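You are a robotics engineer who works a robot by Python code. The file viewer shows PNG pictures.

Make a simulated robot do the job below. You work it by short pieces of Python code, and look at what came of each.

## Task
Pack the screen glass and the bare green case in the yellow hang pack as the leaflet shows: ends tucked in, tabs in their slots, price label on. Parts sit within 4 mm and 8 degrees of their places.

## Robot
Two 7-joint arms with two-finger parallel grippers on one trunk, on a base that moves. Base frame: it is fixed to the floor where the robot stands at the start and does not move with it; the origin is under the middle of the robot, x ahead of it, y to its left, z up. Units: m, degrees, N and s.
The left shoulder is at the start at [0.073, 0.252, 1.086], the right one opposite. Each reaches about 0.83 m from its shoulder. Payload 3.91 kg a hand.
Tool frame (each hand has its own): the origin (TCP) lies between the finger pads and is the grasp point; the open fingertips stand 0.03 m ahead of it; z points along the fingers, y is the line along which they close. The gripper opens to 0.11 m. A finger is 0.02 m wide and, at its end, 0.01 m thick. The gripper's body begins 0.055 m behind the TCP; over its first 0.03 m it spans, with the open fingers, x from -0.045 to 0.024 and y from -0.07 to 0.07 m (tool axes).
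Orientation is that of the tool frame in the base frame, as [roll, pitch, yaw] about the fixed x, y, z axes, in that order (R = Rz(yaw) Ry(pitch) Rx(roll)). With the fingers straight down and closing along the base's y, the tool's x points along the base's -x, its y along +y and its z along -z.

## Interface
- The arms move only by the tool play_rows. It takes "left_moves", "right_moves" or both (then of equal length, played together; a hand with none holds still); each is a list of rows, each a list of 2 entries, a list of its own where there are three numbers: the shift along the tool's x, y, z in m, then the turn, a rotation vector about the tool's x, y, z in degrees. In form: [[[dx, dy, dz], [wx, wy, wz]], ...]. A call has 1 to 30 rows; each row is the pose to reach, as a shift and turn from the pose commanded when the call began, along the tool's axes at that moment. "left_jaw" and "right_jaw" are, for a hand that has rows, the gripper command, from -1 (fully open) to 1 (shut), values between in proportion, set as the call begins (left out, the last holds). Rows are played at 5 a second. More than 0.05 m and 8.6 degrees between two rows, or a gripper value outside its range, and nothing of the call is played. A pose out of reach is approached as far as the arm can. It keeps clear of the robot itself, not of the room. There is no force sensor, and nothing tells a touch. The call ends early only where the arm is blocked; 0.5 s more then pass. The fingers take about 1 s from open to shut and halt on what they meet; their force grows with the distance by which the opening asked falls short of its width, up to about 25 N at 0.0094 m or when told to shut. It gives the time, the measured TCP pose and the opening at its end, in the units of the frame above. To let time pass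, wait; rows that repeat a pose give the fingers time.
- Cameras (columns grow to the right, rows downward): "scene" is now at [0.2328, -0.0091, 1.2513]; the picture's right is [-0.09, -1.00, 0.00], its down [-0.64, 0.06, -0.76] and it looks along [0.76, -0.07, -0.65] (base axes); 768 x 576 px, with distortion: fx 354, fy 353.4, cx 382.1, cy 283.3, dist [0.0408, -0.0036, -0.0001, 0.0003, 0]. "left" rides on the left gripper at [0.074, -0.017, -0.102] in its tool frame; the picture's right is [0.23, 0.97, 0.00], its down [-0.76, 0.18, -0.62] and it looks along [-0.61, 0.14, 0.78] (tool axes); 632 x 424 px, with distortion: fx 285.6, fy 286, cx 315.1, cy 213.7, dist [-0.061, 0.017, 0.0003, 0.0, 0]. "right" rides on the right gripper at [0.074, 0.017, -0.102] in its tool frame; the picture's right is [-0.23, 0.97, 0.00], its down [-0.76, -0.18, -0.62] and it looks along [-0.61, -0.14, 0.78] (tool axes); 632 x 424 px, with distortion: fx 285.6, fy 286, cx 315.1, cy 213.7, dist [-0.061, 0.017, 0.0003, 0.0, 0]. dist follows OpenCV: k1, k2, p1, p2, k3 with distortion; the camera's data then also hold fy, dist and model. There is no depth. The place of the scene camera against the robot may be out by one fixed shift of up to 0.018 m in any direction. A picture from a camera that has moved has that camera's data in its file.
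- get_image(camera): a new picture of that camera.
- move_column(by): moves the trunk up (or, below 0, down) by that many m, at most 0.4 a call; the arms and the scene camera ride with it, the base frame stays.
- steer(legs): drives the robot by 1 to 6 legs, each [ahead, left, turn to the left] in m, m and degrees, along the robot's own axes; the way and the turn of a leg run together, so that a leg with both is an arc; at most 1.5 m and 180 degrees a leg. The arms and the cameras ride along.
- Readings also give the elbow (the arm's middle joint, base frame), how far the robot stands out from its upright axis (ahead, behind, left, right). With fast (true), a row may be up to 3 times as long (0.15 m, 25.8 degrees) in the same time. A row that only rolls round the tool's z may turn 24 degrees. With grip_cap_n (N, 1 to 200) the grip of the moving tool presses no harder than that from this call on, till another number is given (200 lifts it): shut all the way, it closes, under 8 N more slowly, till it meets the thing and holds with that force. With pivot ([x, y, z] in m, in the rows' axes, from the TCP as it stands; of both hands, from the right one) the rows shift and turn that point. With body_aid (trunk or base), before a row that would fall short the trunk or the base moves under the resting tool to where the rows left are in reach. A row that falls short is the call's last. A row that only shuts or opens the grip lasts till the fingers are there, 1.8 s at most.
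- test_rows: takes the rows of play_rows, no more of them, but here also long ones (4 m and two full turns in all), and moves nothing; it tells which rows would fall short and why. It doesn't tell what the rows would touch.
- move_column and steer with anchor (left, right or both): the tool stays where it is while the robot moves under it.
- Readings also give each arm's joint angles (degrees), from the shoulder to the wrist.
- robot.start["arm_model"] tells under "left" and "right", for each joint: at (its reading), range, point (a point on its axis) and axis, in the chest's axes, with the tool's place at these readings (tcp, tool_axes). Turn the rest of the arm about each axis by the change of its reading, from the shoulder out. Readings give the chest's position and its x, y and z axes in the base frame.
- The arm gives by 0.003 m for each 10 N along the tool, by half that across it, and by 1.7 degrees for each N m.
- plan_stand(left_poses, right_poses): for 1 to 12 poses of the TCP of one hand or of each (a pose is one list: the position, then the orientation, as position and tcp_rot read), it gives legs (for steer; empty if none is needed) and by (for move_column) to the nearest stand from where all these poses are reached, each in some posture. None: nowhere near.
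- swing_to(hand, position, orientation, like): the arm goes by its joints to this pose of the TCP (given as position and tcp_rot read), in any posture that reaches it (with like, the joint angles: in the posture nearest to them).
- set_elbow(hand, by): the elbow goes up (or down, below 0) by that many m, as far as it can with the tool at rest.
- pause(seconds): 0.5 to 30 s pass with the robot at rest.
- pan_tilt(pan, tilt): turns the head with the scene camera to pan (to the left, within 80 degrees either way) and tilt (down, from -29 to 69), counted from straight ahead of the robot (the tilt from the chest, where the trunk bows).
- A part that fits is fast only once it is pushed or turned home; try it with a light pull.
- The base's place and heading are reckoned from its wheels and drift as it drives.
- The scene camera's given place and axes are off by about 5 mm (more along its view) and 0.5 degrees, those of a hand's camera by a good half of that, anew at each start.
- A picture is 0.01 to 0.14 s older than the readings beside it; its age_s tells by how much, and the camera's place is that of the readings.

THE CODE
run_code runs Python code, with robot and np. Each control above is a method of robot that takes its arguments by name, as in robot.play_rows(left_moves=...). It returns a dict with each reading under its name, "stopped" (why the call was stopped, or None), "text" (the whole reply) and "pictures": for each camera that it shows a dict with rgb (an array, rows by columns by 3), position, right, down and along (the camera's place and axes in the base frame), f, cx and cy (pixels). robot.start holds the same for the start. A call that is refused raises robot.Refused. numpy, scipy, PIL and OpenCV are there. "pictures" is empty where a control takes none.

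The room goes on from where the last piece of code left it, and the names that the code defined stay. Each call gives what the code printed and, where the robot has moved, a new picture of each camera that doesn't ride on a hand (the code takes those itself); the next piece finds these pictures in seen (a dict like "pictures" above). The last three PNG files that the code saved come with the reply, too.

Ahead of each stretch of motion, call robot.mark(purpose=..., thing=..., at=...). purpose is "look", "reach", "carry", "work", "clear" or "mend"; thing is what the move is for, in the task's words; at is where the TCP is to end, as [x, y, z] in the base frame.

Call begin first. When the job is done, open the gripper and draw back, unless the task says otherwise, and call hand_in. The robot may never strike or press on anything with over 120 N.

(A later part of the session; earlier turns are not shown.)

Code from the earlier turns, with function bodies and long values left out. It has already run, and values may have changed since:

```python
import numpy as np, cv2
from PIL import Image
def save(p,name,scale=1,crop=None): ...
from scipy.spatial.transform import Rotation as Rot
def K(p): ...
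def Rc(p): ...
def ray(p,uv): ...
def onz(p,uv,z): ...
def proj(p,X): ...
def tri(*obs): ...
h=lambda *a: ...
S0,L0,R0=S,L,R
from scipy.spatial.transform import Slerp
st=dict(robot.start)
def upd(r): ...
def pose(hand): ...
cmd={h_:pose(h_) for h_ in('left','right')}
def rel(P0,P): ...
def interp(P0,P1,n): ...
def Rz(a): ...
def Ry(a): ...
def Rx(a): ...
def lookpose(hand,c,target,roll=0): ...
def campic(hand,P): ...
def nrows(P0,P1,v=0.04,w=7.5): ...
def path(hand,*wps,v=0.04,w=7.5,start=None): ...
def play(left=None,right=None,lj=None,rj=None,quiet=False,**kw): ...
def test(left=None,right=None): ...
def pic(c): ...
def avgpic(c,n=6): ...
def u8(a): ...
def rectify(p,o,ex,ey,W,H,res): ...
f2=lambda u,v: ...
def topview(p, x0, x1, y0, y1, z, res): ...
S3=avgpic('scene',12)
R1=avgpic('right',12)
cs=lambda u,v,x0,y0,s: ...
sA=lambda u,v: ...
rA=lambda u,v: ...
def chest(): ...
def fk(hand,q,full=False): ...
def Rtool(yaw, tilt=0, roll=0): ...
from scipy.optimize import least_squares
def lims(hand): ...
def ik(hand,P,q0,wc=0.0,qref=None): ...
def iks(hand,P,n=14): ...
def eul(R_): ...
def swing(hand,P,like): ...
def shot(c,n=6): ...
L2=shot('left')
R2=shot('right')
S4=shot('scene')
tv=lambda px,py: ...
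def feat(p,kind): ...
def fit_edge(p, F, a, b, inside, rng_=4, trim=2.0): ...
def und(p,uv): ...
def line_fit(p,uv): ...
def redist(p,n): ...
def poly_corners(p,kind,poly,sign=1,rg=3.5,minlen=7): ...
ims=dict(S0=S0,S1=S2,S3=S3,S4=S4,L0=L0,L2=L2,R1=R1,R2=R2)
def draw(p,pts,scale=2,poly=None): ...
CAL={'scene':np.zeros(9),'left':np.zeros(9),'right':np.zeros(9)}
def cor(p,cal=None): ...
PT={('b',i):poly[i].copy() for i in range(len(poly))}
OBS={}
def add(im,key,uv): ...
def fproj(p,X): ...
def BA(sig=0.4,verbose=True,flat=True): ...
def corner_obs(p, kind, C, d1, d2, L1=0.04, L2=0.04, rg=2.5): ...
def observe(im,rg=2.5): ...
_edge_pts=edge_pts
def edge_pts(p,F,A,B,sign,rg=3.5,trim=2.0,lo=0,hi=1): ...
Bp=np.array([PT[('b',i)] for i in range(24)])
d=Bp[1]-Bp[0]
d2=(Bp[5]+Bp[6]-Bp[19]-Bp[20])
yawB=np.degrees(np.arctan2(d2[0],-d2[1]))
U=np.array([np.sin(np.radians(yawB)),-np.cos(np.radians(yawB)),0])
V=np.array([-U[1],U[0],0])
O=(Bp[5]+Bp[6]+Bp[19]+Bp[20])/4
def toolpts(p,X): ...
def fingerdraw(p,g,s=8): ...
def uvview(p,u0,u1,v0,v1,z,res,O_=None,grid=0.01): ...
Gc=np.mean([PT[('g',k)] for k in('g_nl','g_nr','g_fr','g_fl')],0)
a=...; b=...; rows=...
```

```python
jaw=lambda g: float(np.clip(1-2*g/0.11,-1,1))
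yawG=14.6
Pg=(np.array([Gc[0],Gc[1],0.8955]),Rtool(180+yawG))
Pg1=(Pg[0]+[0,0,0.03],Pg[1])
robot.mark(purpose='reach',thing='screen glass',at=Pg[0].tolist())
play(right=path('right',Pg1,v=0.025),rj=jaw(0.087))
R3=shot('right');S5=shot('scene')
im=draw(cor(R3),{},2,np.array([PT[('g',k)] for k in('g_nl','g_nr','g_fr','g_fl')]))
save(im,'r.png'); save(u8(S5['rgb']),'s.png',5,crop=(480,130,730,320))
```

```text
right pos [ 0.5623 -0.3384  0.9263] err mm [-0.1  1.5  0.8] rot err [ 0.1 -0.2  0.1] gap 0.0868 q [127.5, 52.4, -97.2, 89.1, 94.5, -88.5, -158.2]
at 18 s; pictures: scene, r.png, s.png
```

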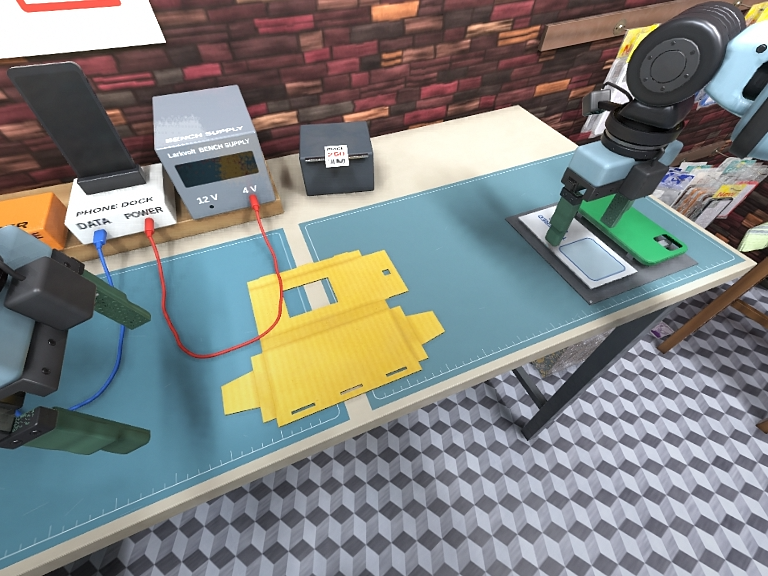

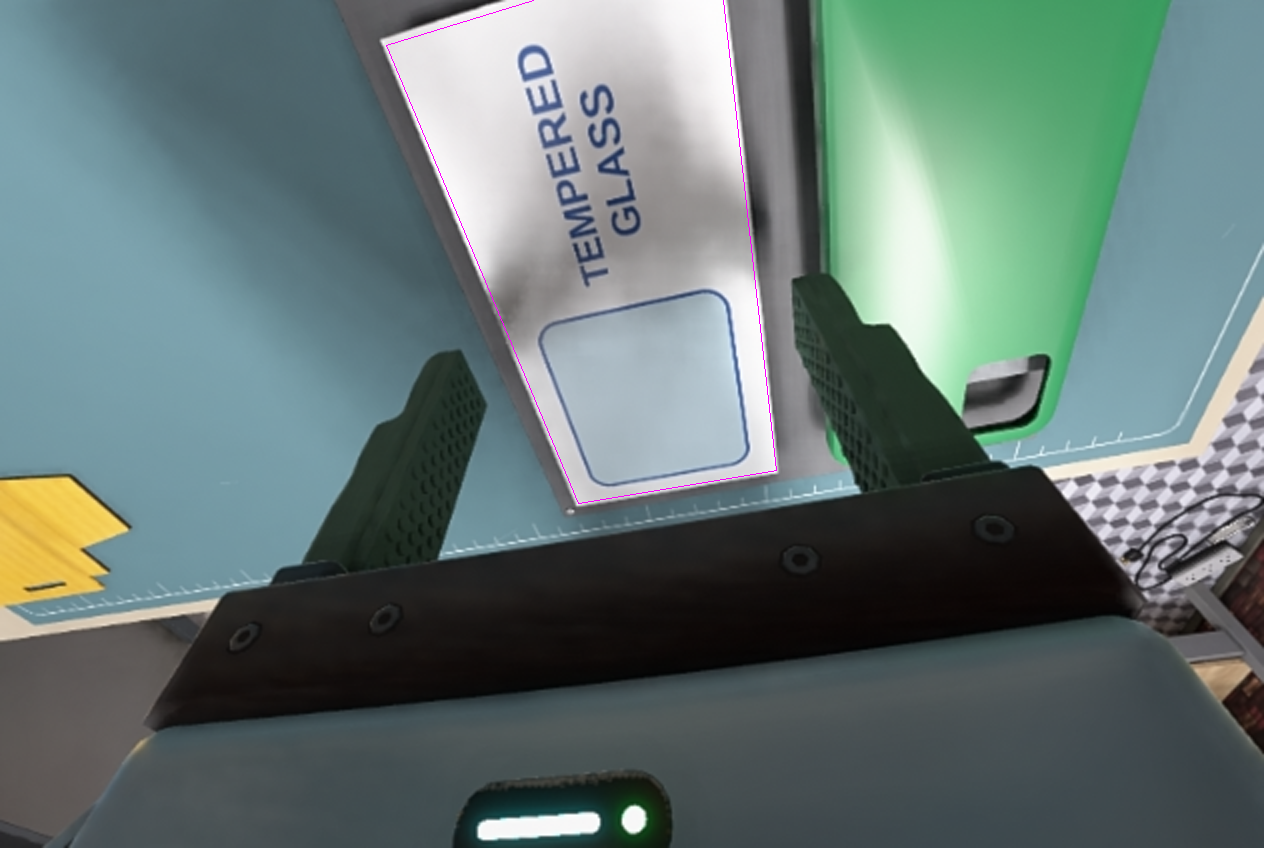

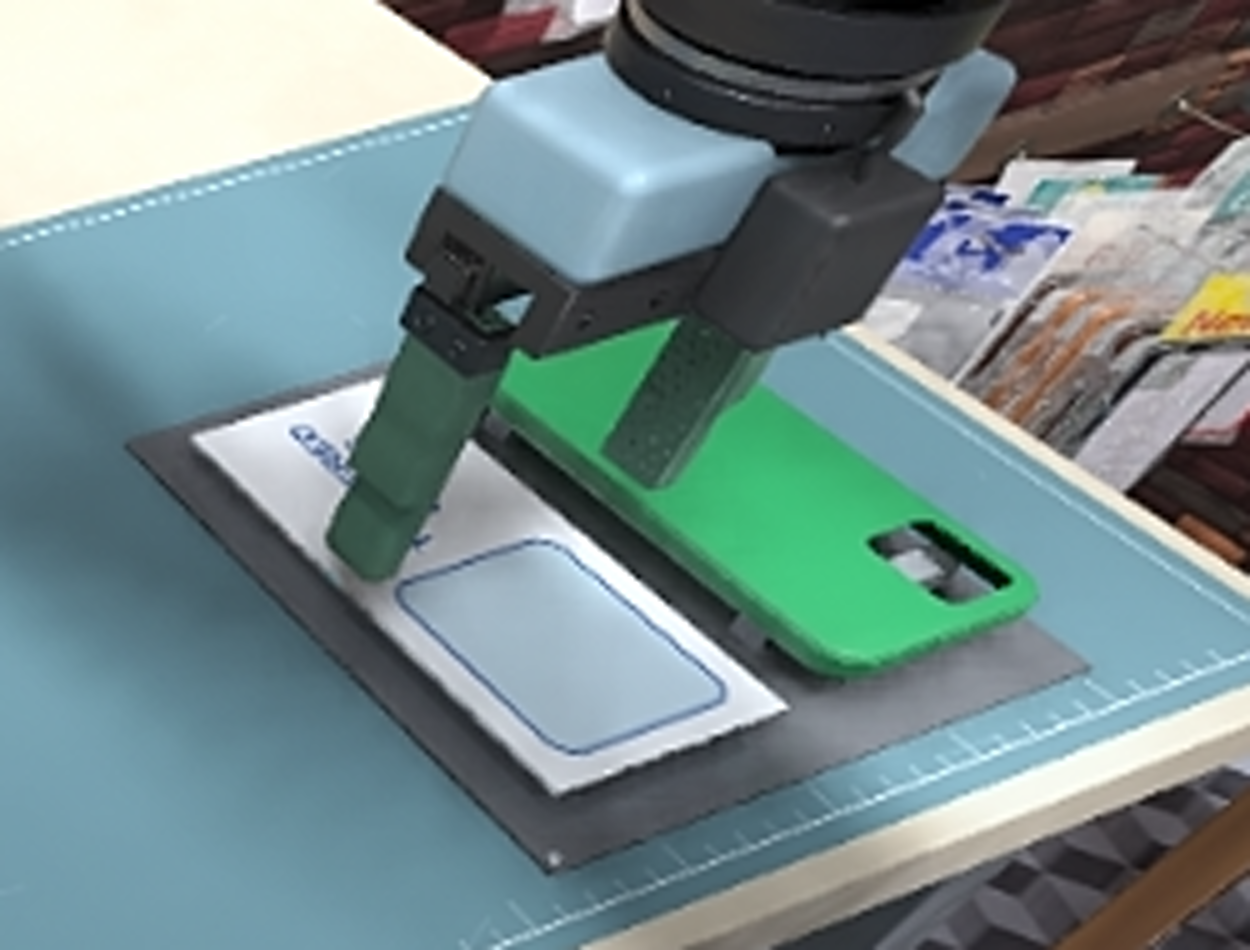

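```python
CAM0={}
for hn,ref in(('left',L0),('right',R0)):
    R0_=Rot.from_euler('xyz',robot.start[hn+'_tcp_rot'],degrees=True).as_matrix()
    CAM0[hn]=(R0_.T@(ref['position']-np.array(robot.start[hn+'_position'])),R0_.T@Rc(ref)); print(CAM0[hn])
def tcp_of(p):
    o,M=CAM0[p['cam']];R_=Rc(p)@M.T;return p['position']-R_@o,R_
for p in(R2,R3,L2): print(tcp_of(p)[0],p['tcp'][0],p['chest'],Rot.from_matrix(tcp_of(p)[1]@p['tcp'][1].T).as_rotvec(degrees=True))
print(S5['position'],S4['position'])
print([pic('right')['position'] for i in range(3)])
ims.update(R3=R3,S5=S5)
for im in('R3','S5'): observe(im,4)
BA()
for im in('R3','S5'): observe(im,2.5)
BA()
print([PT[('g',k)] for k in('g_nl','g_nr','g_fr','g_fl')])
```

```text
(array([ 0.0735, -0.0182, -0.1034]), array([[ 0.228 , -0.7608, -0.6077],
       [ 0.9737,  0.1795,  0.1405],
       [ 0.0022, -0.6237,  0.7817]]))
(array([ 0.0737,  0.0173, -0.1014]), array([[-0.2294, -0.7608, -0.6072],
       [ 0.9733, -0.1802, -0.1421],
       [-0.0013, -0.6236,  0.7817]]))
[ 0.554  -0.3392  1.0102] [ 0.5559 -0.3395  1.0104] [0.0559 0.     1.1018] [ 0.0071 -0.0091  0.1654]
[ 0.5618 -0.3396  0.9272] [ 0.5623 -0.3384  0.9263] [ 0.0547 -0.0012  1.1063] [ 0.1108  0.0138 -0.0481]
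[0.3864 0.1911 0.979 ] [0.3851 0.1893 0.9801] [0.0559 0.     1.1018] [ 0.1044 -0.093   0.0146]
[ 0.2193 -0.0128  1.2455] [ 0.2203 -0.0126  1.2406]
[array([ 0.6371, -0.3379,  1.0288]), array([ 0.6371, -0.3379,  1.0288]), array([ 0.6371, -0.3379,  1.0288])]
S0 31 0.11 0.32 | S1 2 0.08 0.13 | S3 31 0.12 0.37 | S4 30 0.11 0.34 | L0 28 0.15 0.43 | L2 20 0.13 0.4 | R1 24 0.2 0.8 | R2 15 0.27 0.93 | R3 10 0.4 0.98 | S5 30 0.15 0.45 | 
scene [-0.1  1.5 -5.5] [-0.62 -0.29  0.08] [ 6.7  1.8 -4.6]
left [ 1.7 -0.6  2.5] [ 0.37 -0.11  0.05] [0. 0. 0.]
right [ 1.2 -1.6 -1.9] [-0.02  0.01  0.2 ] [0. 0. 0.]
b z 0.8611 sd [0.58 0.58 1.73]
m z 0.8596 sd [1.09 0.91 1.78]
g z 0.8716 sd [0.64 0.54 1.77]
S0 31 0.11 0.34 | S1 2 0.08 0.14 | S3 31 0.13 0.38 | S4 30 0.11 0.34 | L0 28 0.15 0.43 | L2 20 0.13 0.4 | R1 24 0.2 0.8 | R2 15 0.27 0.96 | R3 10 0.48 1.38 | S5 30 0.14 0.45 | 
scene [-0.1  1.4 -5.5] [-0.62 -0.29  0.08] [ 6.7  1.8 -4.5]
left [ 1.6 -0.6  2.5] [ 0.37 -0.11  0.05] [0. 0. 0.]
right [ 1.1 -1.6 -1.8] [-0.02  0.03  0.2 ] [0. 0. 0.]
b z 0.8612 sd [0.58 0.58 1.73]
m z 0.8596 sd [1.09 0.91 1.77]
g z 0.8716 sd [0.65 0.54 1.77]
[array([ 0.4757, -0.3213,  0.8717]), array([ 0.4953, -0.3974,  0.8718]), array([ 0.6487, -0.3574,  0.8716]), array([ 0.6291, -0.281 ,  0.8714])]
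at 18 s; pictures: none, as the robot has not moved
```

```python
import inspect
def BA(sig=0.3,verbose=True,sp=0.0007,sr=0.0015):
    cnt={}
    for (im,k) in OBS: cnt[k]=cnt.get(k,0)+1
    keys=[k for k in PT if cnt.get(k,0)>=2]; idx={k:i for i,k in enumerate(keys)}
    by={}
    for (im,k),uv in OBS.items():
        if k in idx: by.setdefault(im,[]).append((idx[k],uv,k))
    names=list(by)
    arr={im:(np.array([a[0] for a in v]),np.array([a[1] for a in v])) for im,v in by.items()}
    groups={}
    for k in keys: groups.setdefault(k[0],[]).append(idx[k])
    def unpack(x): return {'scene':x[:9],'left':np.r_[x[9:15],0,0,0],'right':np.r_[x[15:21],0,0,0]},x[21:21+3*len(keys)].reshape(-1,3),x[21+3*len(keys):].reshape(-1,6)
    def res(x,split=False):
        cal,X,D=unpack(x);out=[]
        for j,im in enumerate(names):
            p=cor(ims[im],cal);M=Rot.from_rotvec(D[j,3:]).as_matrix()@Rc(p)
            p.update(position=p['position']+D[j,:3],right=M[:,0],down=M[:,1],along=M[:,2])
            out.append((fproj(p,X[arr[im][0]])-arr[im][1]))
        if split: return out
        out=[o.ravel()/sig for o in out]
        out+=[x[:3]/0.004,x[3:6]/0.007,x[6:9]/0.008,x[9:12]/0.0025,x[12:15]/0.005,x[15:18]/0.0025,x[18:21]/0.005,D[:,:3].ravel()/sp,D[:,3:].ravel()/sr]
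        for g,ii in groups.items():
            if len(ii)>1: out.append((X[ii,2]-X[ii,2].mean())/0.0003)
        return np.concatenate(out)
    x0=np.r_[CAL['scene'],CAL['left'][:6],CAL['right'][:6],np.array([PT[k] for k in keys]).ravel(),np.zeros(6*len(names))]
    s=least_squares(res,x0,loss='soft_l1',f_scale=2.0,x_scale=0.001)
    cal,X,D=unpack(s.x);CAL.update(cal)
    for k in keys: PT[k]=X[idx[k]]
    if verbose:
        for j,(im,o) in enumerate(zip(names,res(s.x,True))): print(im,len(o),np.sqrt((o**2).mean()).round(2),(D[j,:3]*1000).round(1),np.degrees(D[j,3:]).round(2))
        for c in CAL: print(c,(CAL[c][:3]*1000).round(1),np.degrees(CAL[c][3:6]).round(2),(CAL[c][6:]*1000).round(1))
        cov=np.linalg.pinv(s.jac.T@s.jac); sd=np.sqrt(np.diag(cov))[21:21+3*len(keys)].reshape(-1,3)
        for nm,ii in groups.items(): print(nm,'z',X[ii,2].mean().round(4),'sd',(sd[ii].mean(0)*1000).round(2))
    return dict(zip(names,D))
DD=BA()
Gc=np.mean([PT[('g',k)] for k in('g_nl','g_nr','g_fr','g_fl')],0); print(Gc)
Pg=(np.array([Gc[0],Gc[1],0.896]),Rtool(180+yawG))
play(right=path('right',Pg,v=0.012))
R4=shot('right')
play(rj=jaw(0.0745))
print(st['right_finger_gap'])
R5=shot('right');S6=shot('scene')
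save(np.vstack([u8(R4['rgb'][:300]),u8(R5['rgb'][:300])]),'r.png',2); save(u8(S6['rgb']),'s.png',7,crop=(490,170,690,310))
```

```text
S0 31 0.1 [-0.3 -0.  -0. ] [-0.01  0.01  0.01]
S1 2 0.08 [ 0.1 -0.1  0.1] [-0.01 -0.02 -0.01]
S3 31 0.12 [-0.1  0.1  0.4] [ 0.01 -0.03  0.  ]
S4 30 0.1 [ 0.  -0.   0.4] [ 0.02 -0.01  0.  ]
L0 28 0.15 [-0.3  0.2 -0. ] [ 0.02  0.02 -0.01]
L2 20 0.13 [ 0.  -0.4 -0. ] [-0.    0.04  0.  ]
R1 24 0.2 [0.  0.1 0.1] [ 0.01 -0.02  0.04]
R2 15 0.2 [0.8 0.  1.3] [ 0.02  0.01 -0.07]
R3 10 0.47 [-0.5  0.  -1.4] [-0.02 -0.02  0.02]
S5 30 0.11 [ 0.3  0.1 -1.1] [0.01 0.04 0.  ]
scene [-0.3  2.2 -4.7] [-0.59 -0.33  0.06] [ 6.2  1.5 -2.9]
left [ 1.5 -0.6  1.8] [ 0.34 -0.08  0.02] [0. 0. 0.]
right [ 0.9 -1.6 -2.5] [-0.08  0.07  0.17] [0. 0. 0.]
b z 0.8616 sd [0.73 0.74 1.84]
m z 0.8601 sd [1.16 1.05 1.87]
g z 0.872 sd [0.75 0.67 1.86]
[ 0.5623 -0.3392  0.872 ]
right pos [ 0.5625 -0.3397  0.8962] err mm [ 0.2 -0.5  0.2] rot err [ 0.  -0.1  0.1] gap 0.0868 q [124.2, 52.4, -97.7, 89.2, 92.6, -85.5, -158.1]
0.0776
at 20 s; pictures: scene, r.png, s.png
```

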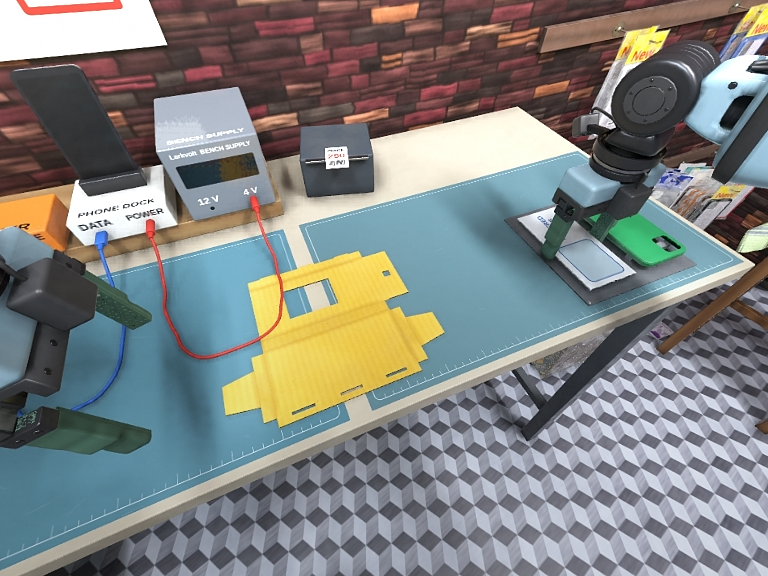

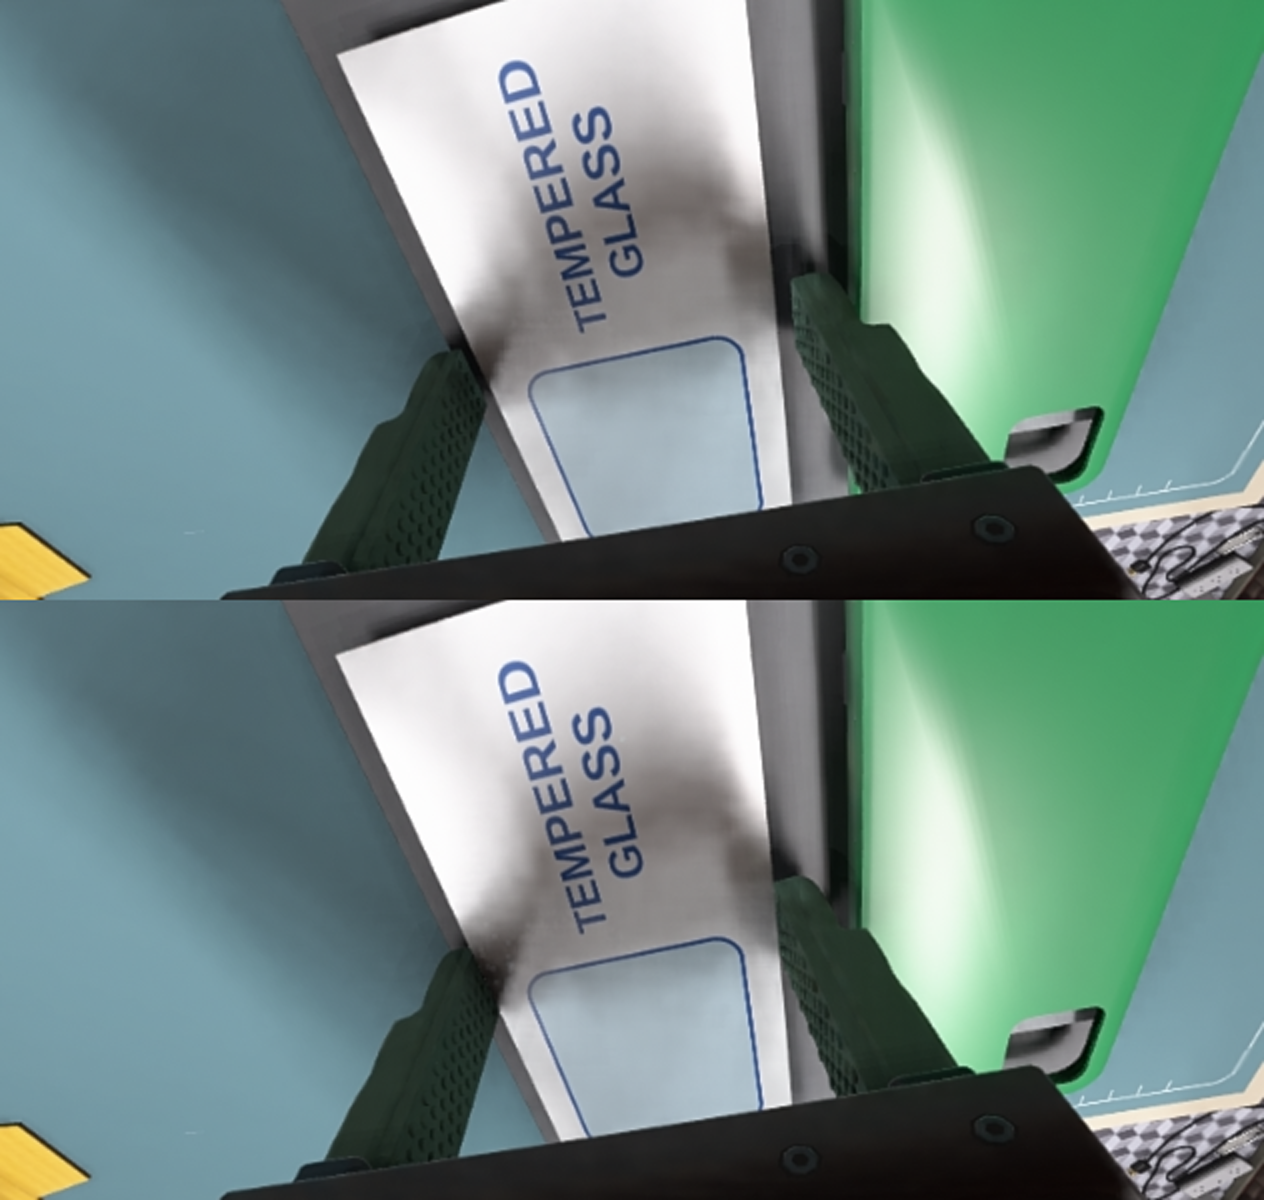

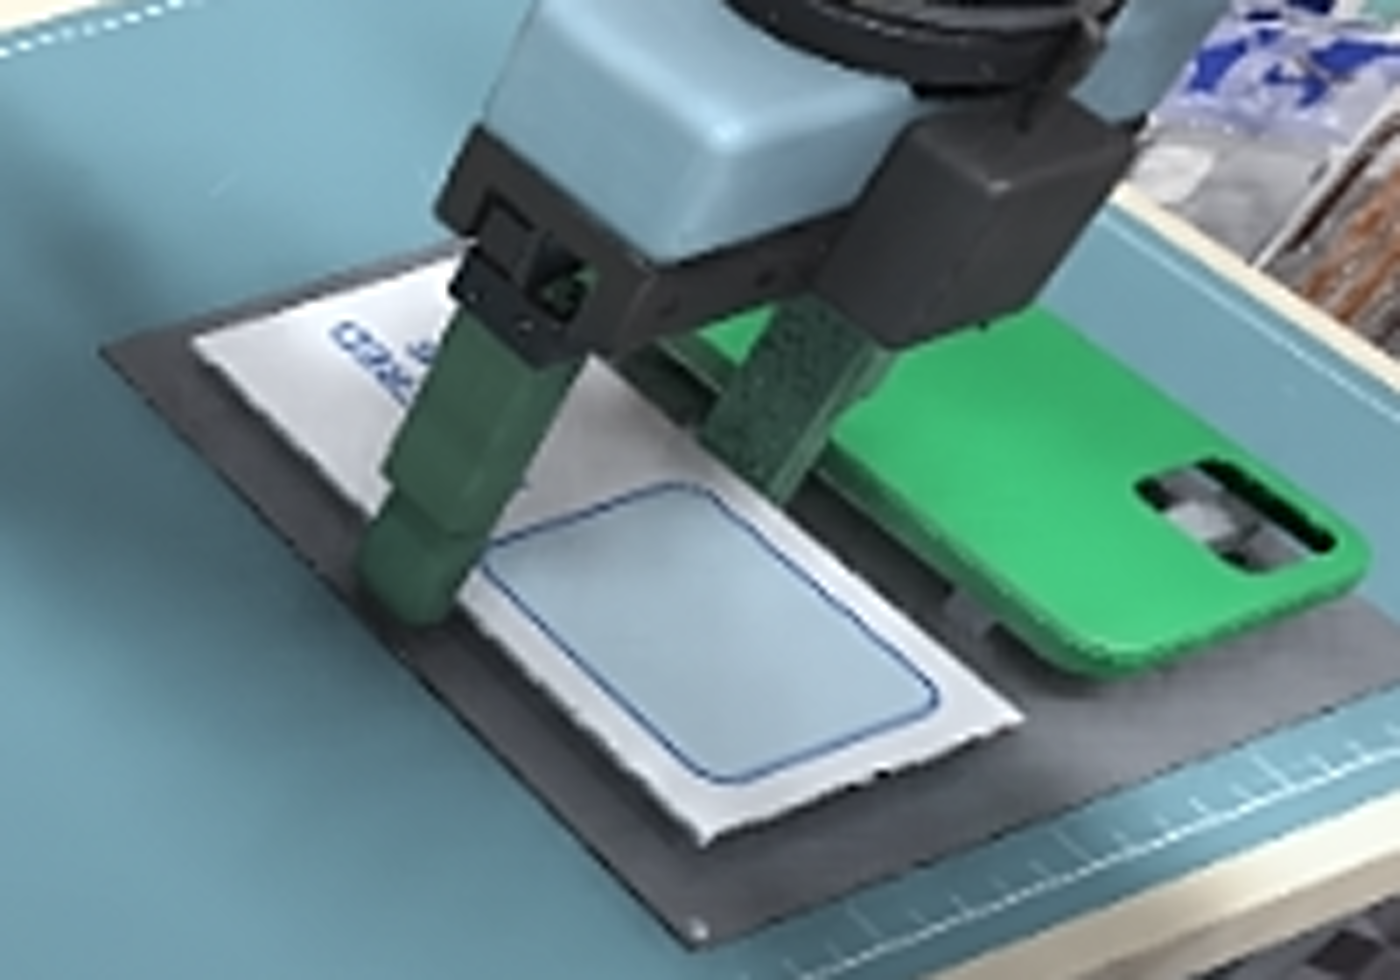

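```python
Bp=np.array([PT[('b',i)] for i in range(24)]); O=(Bp[5]+Bp[6]+Bp[19]+Bp[20])/4; print(O)
def W(u,v,z): return np.array([O[0],O[1],z])+U*u/1000+V*v/1000
def uvz(X): X=np.array(X); return np.stack([(X-O)@U*1000,(X-O)@V*1000,(X[...,2]-O[2])*1000],-1).round(1)
def flow(hand,wps,v=0.035,w=7.0,start=None,rnd=0.03,ease=True,n=None):
    # polyline through wps with rounded corners, eased at both ends
    Ps=[cmd[hand] if start is None else start]+list(wps)
    cost=[max(np.linalg.norm(b[0]-a[0])/v,np.degrees(Rot.from_matrix(a[1].T@b[1]).magnitude())/w,1e-3) for a,b in zip(Ps,Ps[1:])]
    T=np.r_[0,np.cumsum(cost)]; sl=Slerp(T,Rot.from_matrix([p[1] for p in Ps])); X=np.array([p[0] for p in Ps])
    def at(t):
        p=np.array([np.interp(t,T,X[:,k]) for k in range(3)])
        for i in range(1,len(Ps)-1):
            hh=min(rnd/v,0.45*cost[i-1],0.45*cost[i])
            if abs(t-T[i])<hh:
                a=np.array([np.interp(T[i]-hh,T,X[:,k]) for k in range(3)]);b=np.array([np.interp(T[i]+hh,T,X[:,k]) for k in range(3)])
                s=(t-T[i]+hh)/(2*hh);p=(1-s)**2*a+2*s*(1-s)*X[i]+s*s*b
        return p,sl(min(max(t,0),T[-1])).as_matrix()
    N=n or int(np.ceil(T[-1]+(1.5 if ease else 0)))
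    if ease and N>=4:
        wts=np.ones(N);wts[0]=wts[-1]=0.4;wts[1]=wts[-2]=0.85
    else: wts=np.ones(N)
    return [at(t) for t in np.cumsum(wts)/wts.sum()*T[-1]]
Rp=Rtool(90+yawB)
ps=flow('right',[(Pg[0]+[0,0,0.05],Pg[1]),(W(0,0,0.945),Rp),(W(0,0,0.906),Rp)]); print(len(ps),test(right=ps))
robot.mark(purpose='carry',thing='screen glass',at=W(0,0,0.892).tolist())
play(right=ps)
R6=shot('right');S7=shot('scene');L3=shot('left')
save(u8(R6['rgb']),'r.png',2);save(u8(L3['rgb']),'l.png',2)
```

```text
[0.4268 0.015  0.8617]
17 every row is in reach
right pos [0.4274 0.0154 0.9057] err mm [ 0.6  0.4 -0.3] rot err [0.3 0.1 0.3] gap 0.0775 q [127.6, 11.6, -99.2, 103.1, 96.0, -80.7, -14.4]
at 24 s; pictures: scene, r.png, l.png
```

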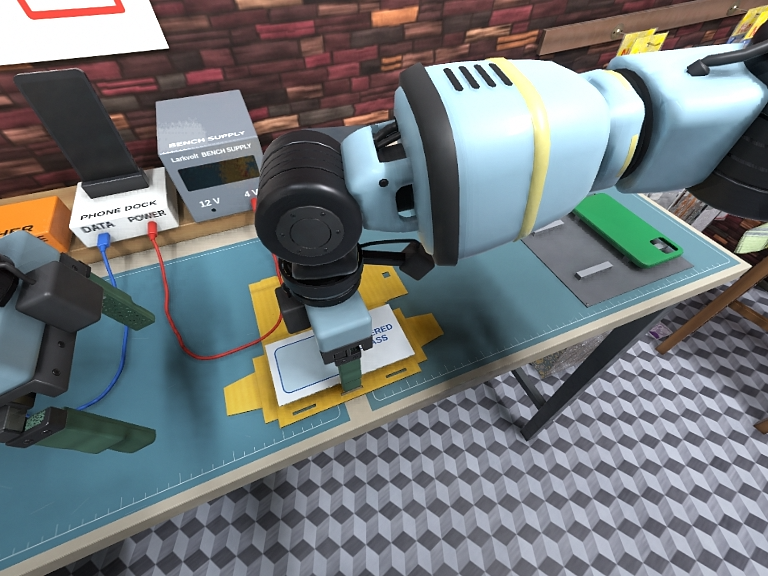

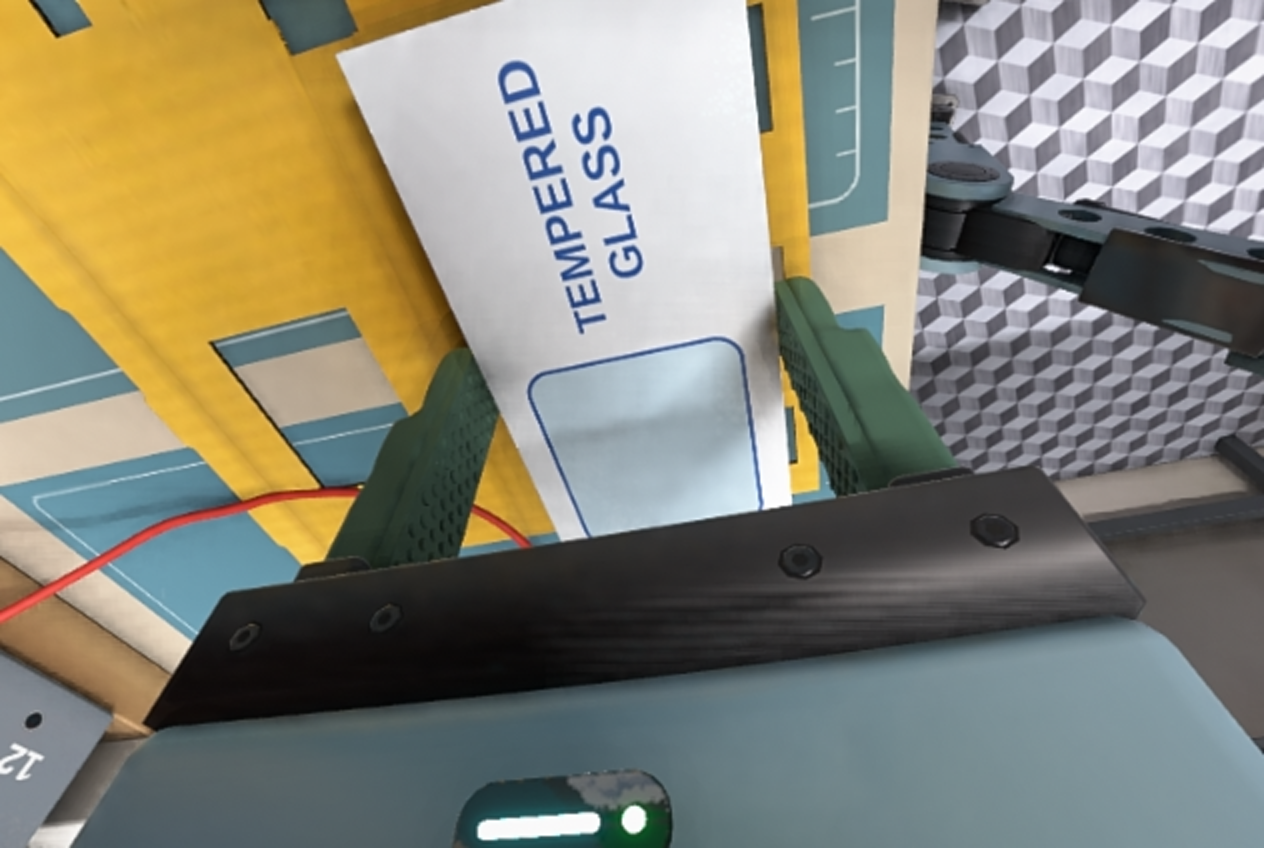

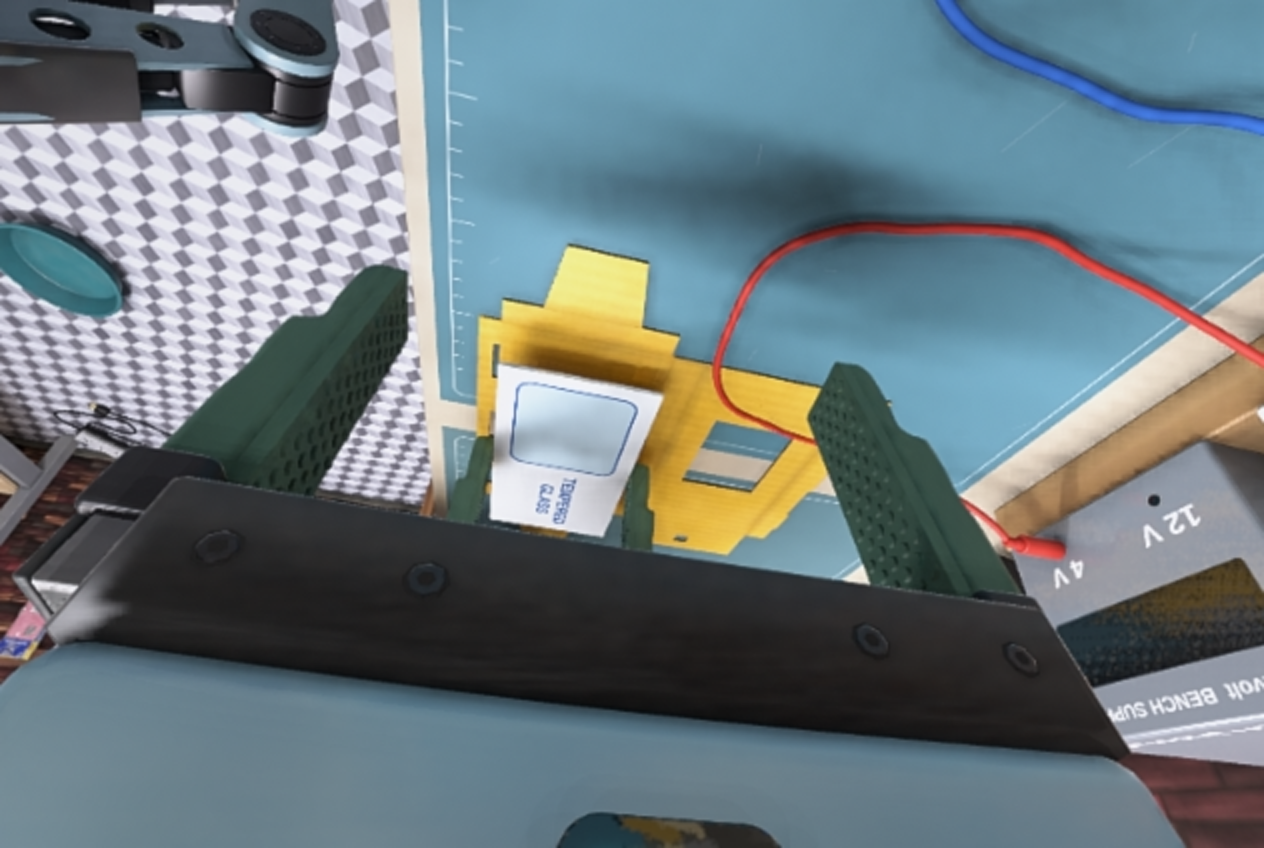

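```python
yawB=14.64
half=[(83.6,-52.1),(83.4,-41.6),(97.3,-41.6),(97.3,-23.1),(133.3,-17.15),(133.3,17.15),(97.3,23.1),(97.3,41.6),(83.1,41.6)]
outl=half+[(83.0,59.3),(119,59.3),(119,145.5),(83,145.5),(83,160),(-83,160),(-83,41.6)]+[(-u,v) for u,v in half[::-1]][1:]
def blank_edges(z=None):
    z=O[2] if z is None else z
    E=[]
    for a,b in zip(outl,outl[1:]+outl[:1]):
        if a[1]==160 and b[1]==160: continue
        E.append((W(*a,z),W(*b,z),'yellow',1))
    win=[(-41.7,78.5),(24.2,78.5),(24.2,126.5),(-41.7,126.5)]
    for a,b in zip(win,win[1:]+win[:1]): E.append((W(*a,z),W(*b,z),'yellow',-1))
    return E
def mat_edges():
    m={k[1]:PT[k] for k in PT if k[0]=='m'}
    z=np.mean([m[k][2] for k in('ml_nr','mr_nl','ml_fr','mr_fl')])
    a,b,c,d=[np.r_[m[k][:2],z] for k in('ml_nr','ml_fr','mr_fl','mr_nl')]
    U_=(m['mr_fr']-m['mr_fl']);U_[2]=0;U_/=np.linalg.norm(U_)
    E=[]
    for t in np.arange(0,0.3,0.1):
        E+=[(a-U_*(t+.1),a-U_*t,'blue',1),(d+U_*t,d+U_*(t+.1),'blue',1),(b-U_*t,b-U_*(t+.1),'blue',1),(c+U_*(t+.1),c+U_*t,'blue',1)]
    E+=[(a,a+(b-a)*0.05,'blue',1),(a+(b-a)*0.76,b,'blue',1),(c,c+(d-c)*0.24,'blue',1),(d+(c-d)*0.05,d,'blue',1)]
    return E
def collect(p,E,rg):
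    Fs={};A=[];B=[];N=[]
    for a,b,kind,sg in E:
        if kind not in Fs: Fs[kind]=feat(p,kind)
        e=edge_pts(p,Fs[kind],a,b,sg,rg)
        if len(e)>=3: N.append(und(p,e));A+=[a]*len(e);B+=[b]*len(e)
    if not N: return np.zeros((0,3)),np.zeros((0,3)),np.zeros((0,3))
    N=np.vstack(N);return np.array(A),np.array(B),np.c_[N,np.ones(len(N))]
def eres(pos,M,A,B,N,f):
    n=np.cross((A-pos)@M,(B-pos)@M);n/=np.linalg.norm(n[:,:2],axis=1,keepdims=True);return (n*N).sum(1)*f
def localize(p,E,sp=0.0008,sr=0.002,verbose=True,rgs=(5,2.5,2)):
    p0=cor(p);x=np.zeros(6)
    def mk(x):
        M=Rot.from_rotvec(x[3:]).as_matrix()@Rc(p0);q=dict(p0);q.update(position=p0['position']+x[:3],right=M[:,0],down=M[:,1],along=M[:,2]);return q
    for rg in rgs:
        A,B,N=collect(mk(x),E,rg)
        def res(x):
            q=mk(x);return np.r_[eres(q['position'],Rc(q),A,B,N,q['f'])/1.5,x[:3]/sp*0.3,x[3:]/sr*0.3]
        s=least_squares(res,x,loss='cauchy',f_scale=0.35,x_scale=0.001);x=s.x
    if verbose: print(p['cam'],'n',len(A),'med',np.median(np.abs(s.fun[:-6]*1.5)).round(2),'d',(x[:3]*1000).round(1),np.degrees(x[3:]).round(2))
    return mk(x)
def fit_model(pl,Efun,x0,prior,rgs=(5,2.5,2),verbose=True):
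    x0=np.array(x0,float);x=x0.copy();prior=np.array(prior,float)
    for rg in rgs:
        E=Efun(x);D=[]
        for p in pl:
            Fs={}
            for i,(a,b,kind,sg) in enumerate(E):
                if kind not in Fs: Fs[kind]=feat(p,kind)
                e=edge_pts(p,Fs[kind],a,b,sg,rg)
                if len(e)>=3: n=und(p,e);D.append((p,i,np.c_[n,np.ones(len(n))]))
        def res(x):
            E=Efun(x)
            return np.r_[np.concatenate([eres(p['position'],Rc(p),E[i][0][None],E[i][1][None],N,p['f']) for p,i,N in D])/1.5,(x-x0)/prior*0.3]
        s=least_squares(res,x,loss='cauchy',f_scale=0.35);x=s.x
    if verbose: print('fit',x.round(2),'n',len(s.fun),'med',np.median(np.abs(s.fun*1.5)).round(2))
    return x
def rect_edges(x,kind='white',cr=0):
    u,v,z,a,L_,W_=x;c,s=np.cos(np.radians(a)),np.sin(np.radians(a))
    T=lambda du,dv:W(u+c*du-s*dv,v+s*du+c*dv,O[2]+z/1000)
    l,w=L_/2,W_/2
    return [(T(-l+cr,-w),T(l-cr,-w),kind,1),(T(l,-w+cr),T(l,w-cr),kind,1),(T(l-cr,w),T(-l+cr,w),kind,1),(T(-l,w-cr),T(-l,-w+cr),kind,1)]
_feat=feat
def feat(p,kind):
    a=p['rgb'].astype(np.float32)
    if kind=='bluech': return a[...,2]
    if kind=='g-r': return a[...,1]-a[...,0]
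    return _feat(p,kind)
E=blank_edges()+mat_edges()
qs=[localize(p,E) for p in(S7,L3,R6)]
x=fit_model(qs,lambda x:rect_edges(x,'bluech'),[0,0,20,0,158.5,78.7],[5,5,5,3,1,1])
def show(q,E,scale=2,crop=None,gamma=1.0):
    im=cv2.resize(u8(255*(np.clip(q['rgb'],0,255)/255)**gamma),None,fx=scale,fy=scale,interpolation=cv2.INTER_CUBIC)
    for e in E:
        X=np.linspace(e[0],e[1],8);c=(X-q['position'])@Rc(q)
        if (c[:,2]<0.02).any() or (np.abs(c[:,:2]/c[:,2:])>2).any(): continue
        cv2.polylines(im,[((proj(q,X)+.5)*scale-.5).round().astype(np.int32)],False,(255,0,255),1)
    if crop: im=im[crop[1]*scale:crop[3]*scale,crop[0]*scale:crop[2]*scale]
    return im
save(show(qs[2],E+rect_edges(x)),'r.png');save(show(qs[0],E+rect_edges(x),5,(210,230,460,440)),'s.png')
```

```text
scene n 1304 med 0.07 d [0.5 0.6 1.2] [-0.05  0.07 -0.05]
left n 1008 med 0.11 d [ 0.7  0.3 -1. ] [-0.22  0.14 -0.04]
right n 1015 med 0.29 d [ 2.3 -0.7  0.6] [ 0.14  0.14 -0.  ]
fit [  1.51   0.83  20.16   0.15 158.22  78.25] n 1213 med 0.16
at 24 s; pictures: r.png, s.png
```

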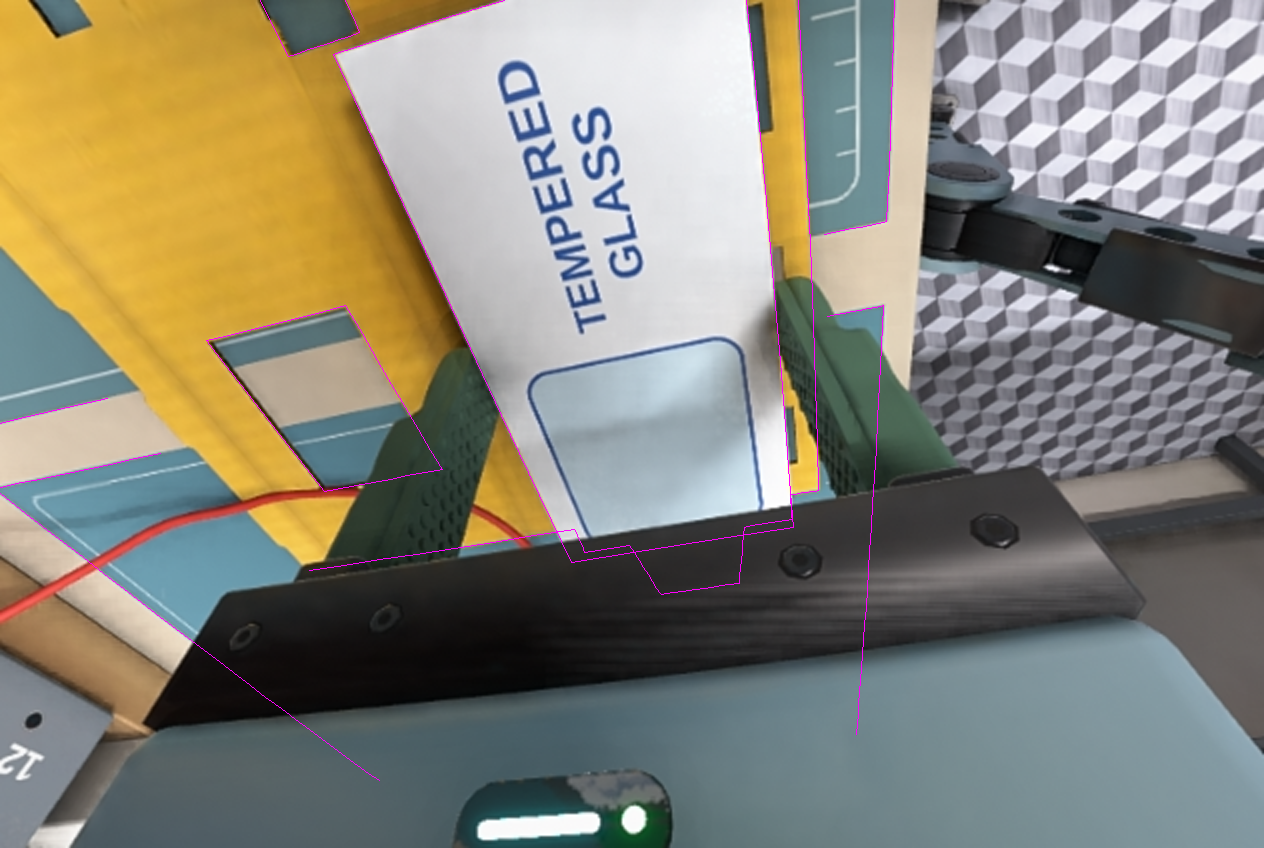

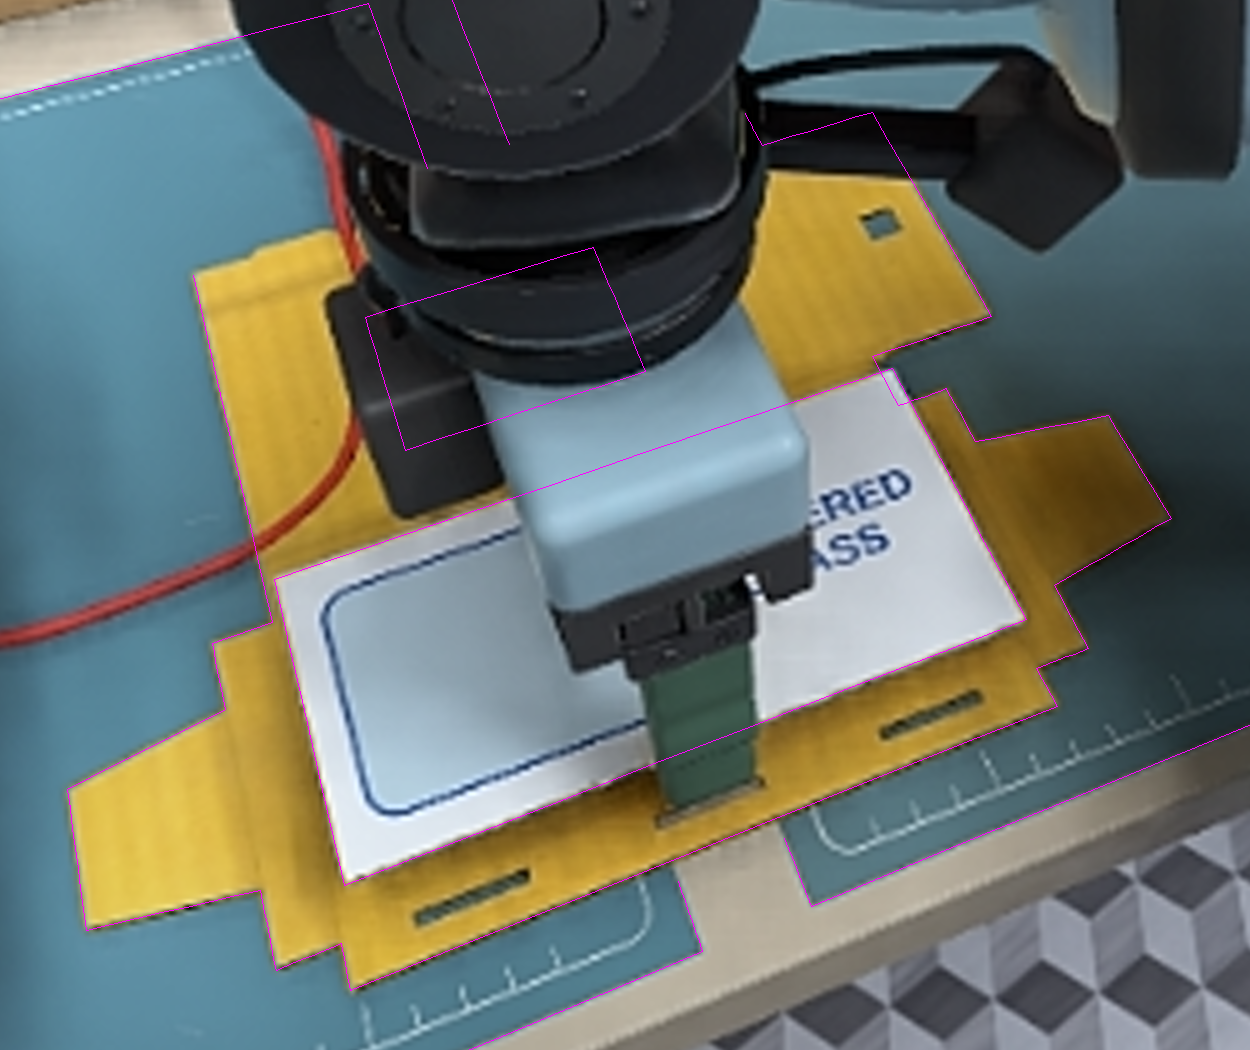

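```python
P=(W(-1.4,-0.8,0.8903),Rtool(90+yawB-0.1))
play(right=path('right',P,v=0.005))
R7=shot('right');S8=shot('scene');L4=shot('left')
qs=[localize(p,E) for p in(S8,L4,R7)]
x=fit_model(qs,lambda x:rect_edges(x,'bluech'),[0,0,5,0,158.3,78.3],[5,5,5,3,.1,.1])
save(show(qs[1],[],5,(200,110,450,290)),'l.png');save(show(qs[0],[],5,(210,230,460,440)),'s.png')
```

```text
right pos [0.4262 0.0155 0.8917] err mm [ 0.5 -0.7  1.4] rot err [ 0.2  0.1 -0. ] gap 0.0775 q [126.3, 11.2, -100.2, 103.0, 94.4, -79.8, -13.7]
scene n 1339 med 0.07 d [0.4 0.9 1.3] [-0.07  0.07 -0.05]
left n 1043 med 0.1 d [ 2.3  0.7 -2.4] [-0.25  0.08 -0.1 ]
right n 929 med 0.27 d [ 2.1 -1.4  0.9] [ 0.02 -0.01  0.03]
fit [  1.03  -0.08   6.42  -0.07 157.94  77.93] n 1209 med 0.11
at 25 s; pictures: scene, l.png, s.png
```

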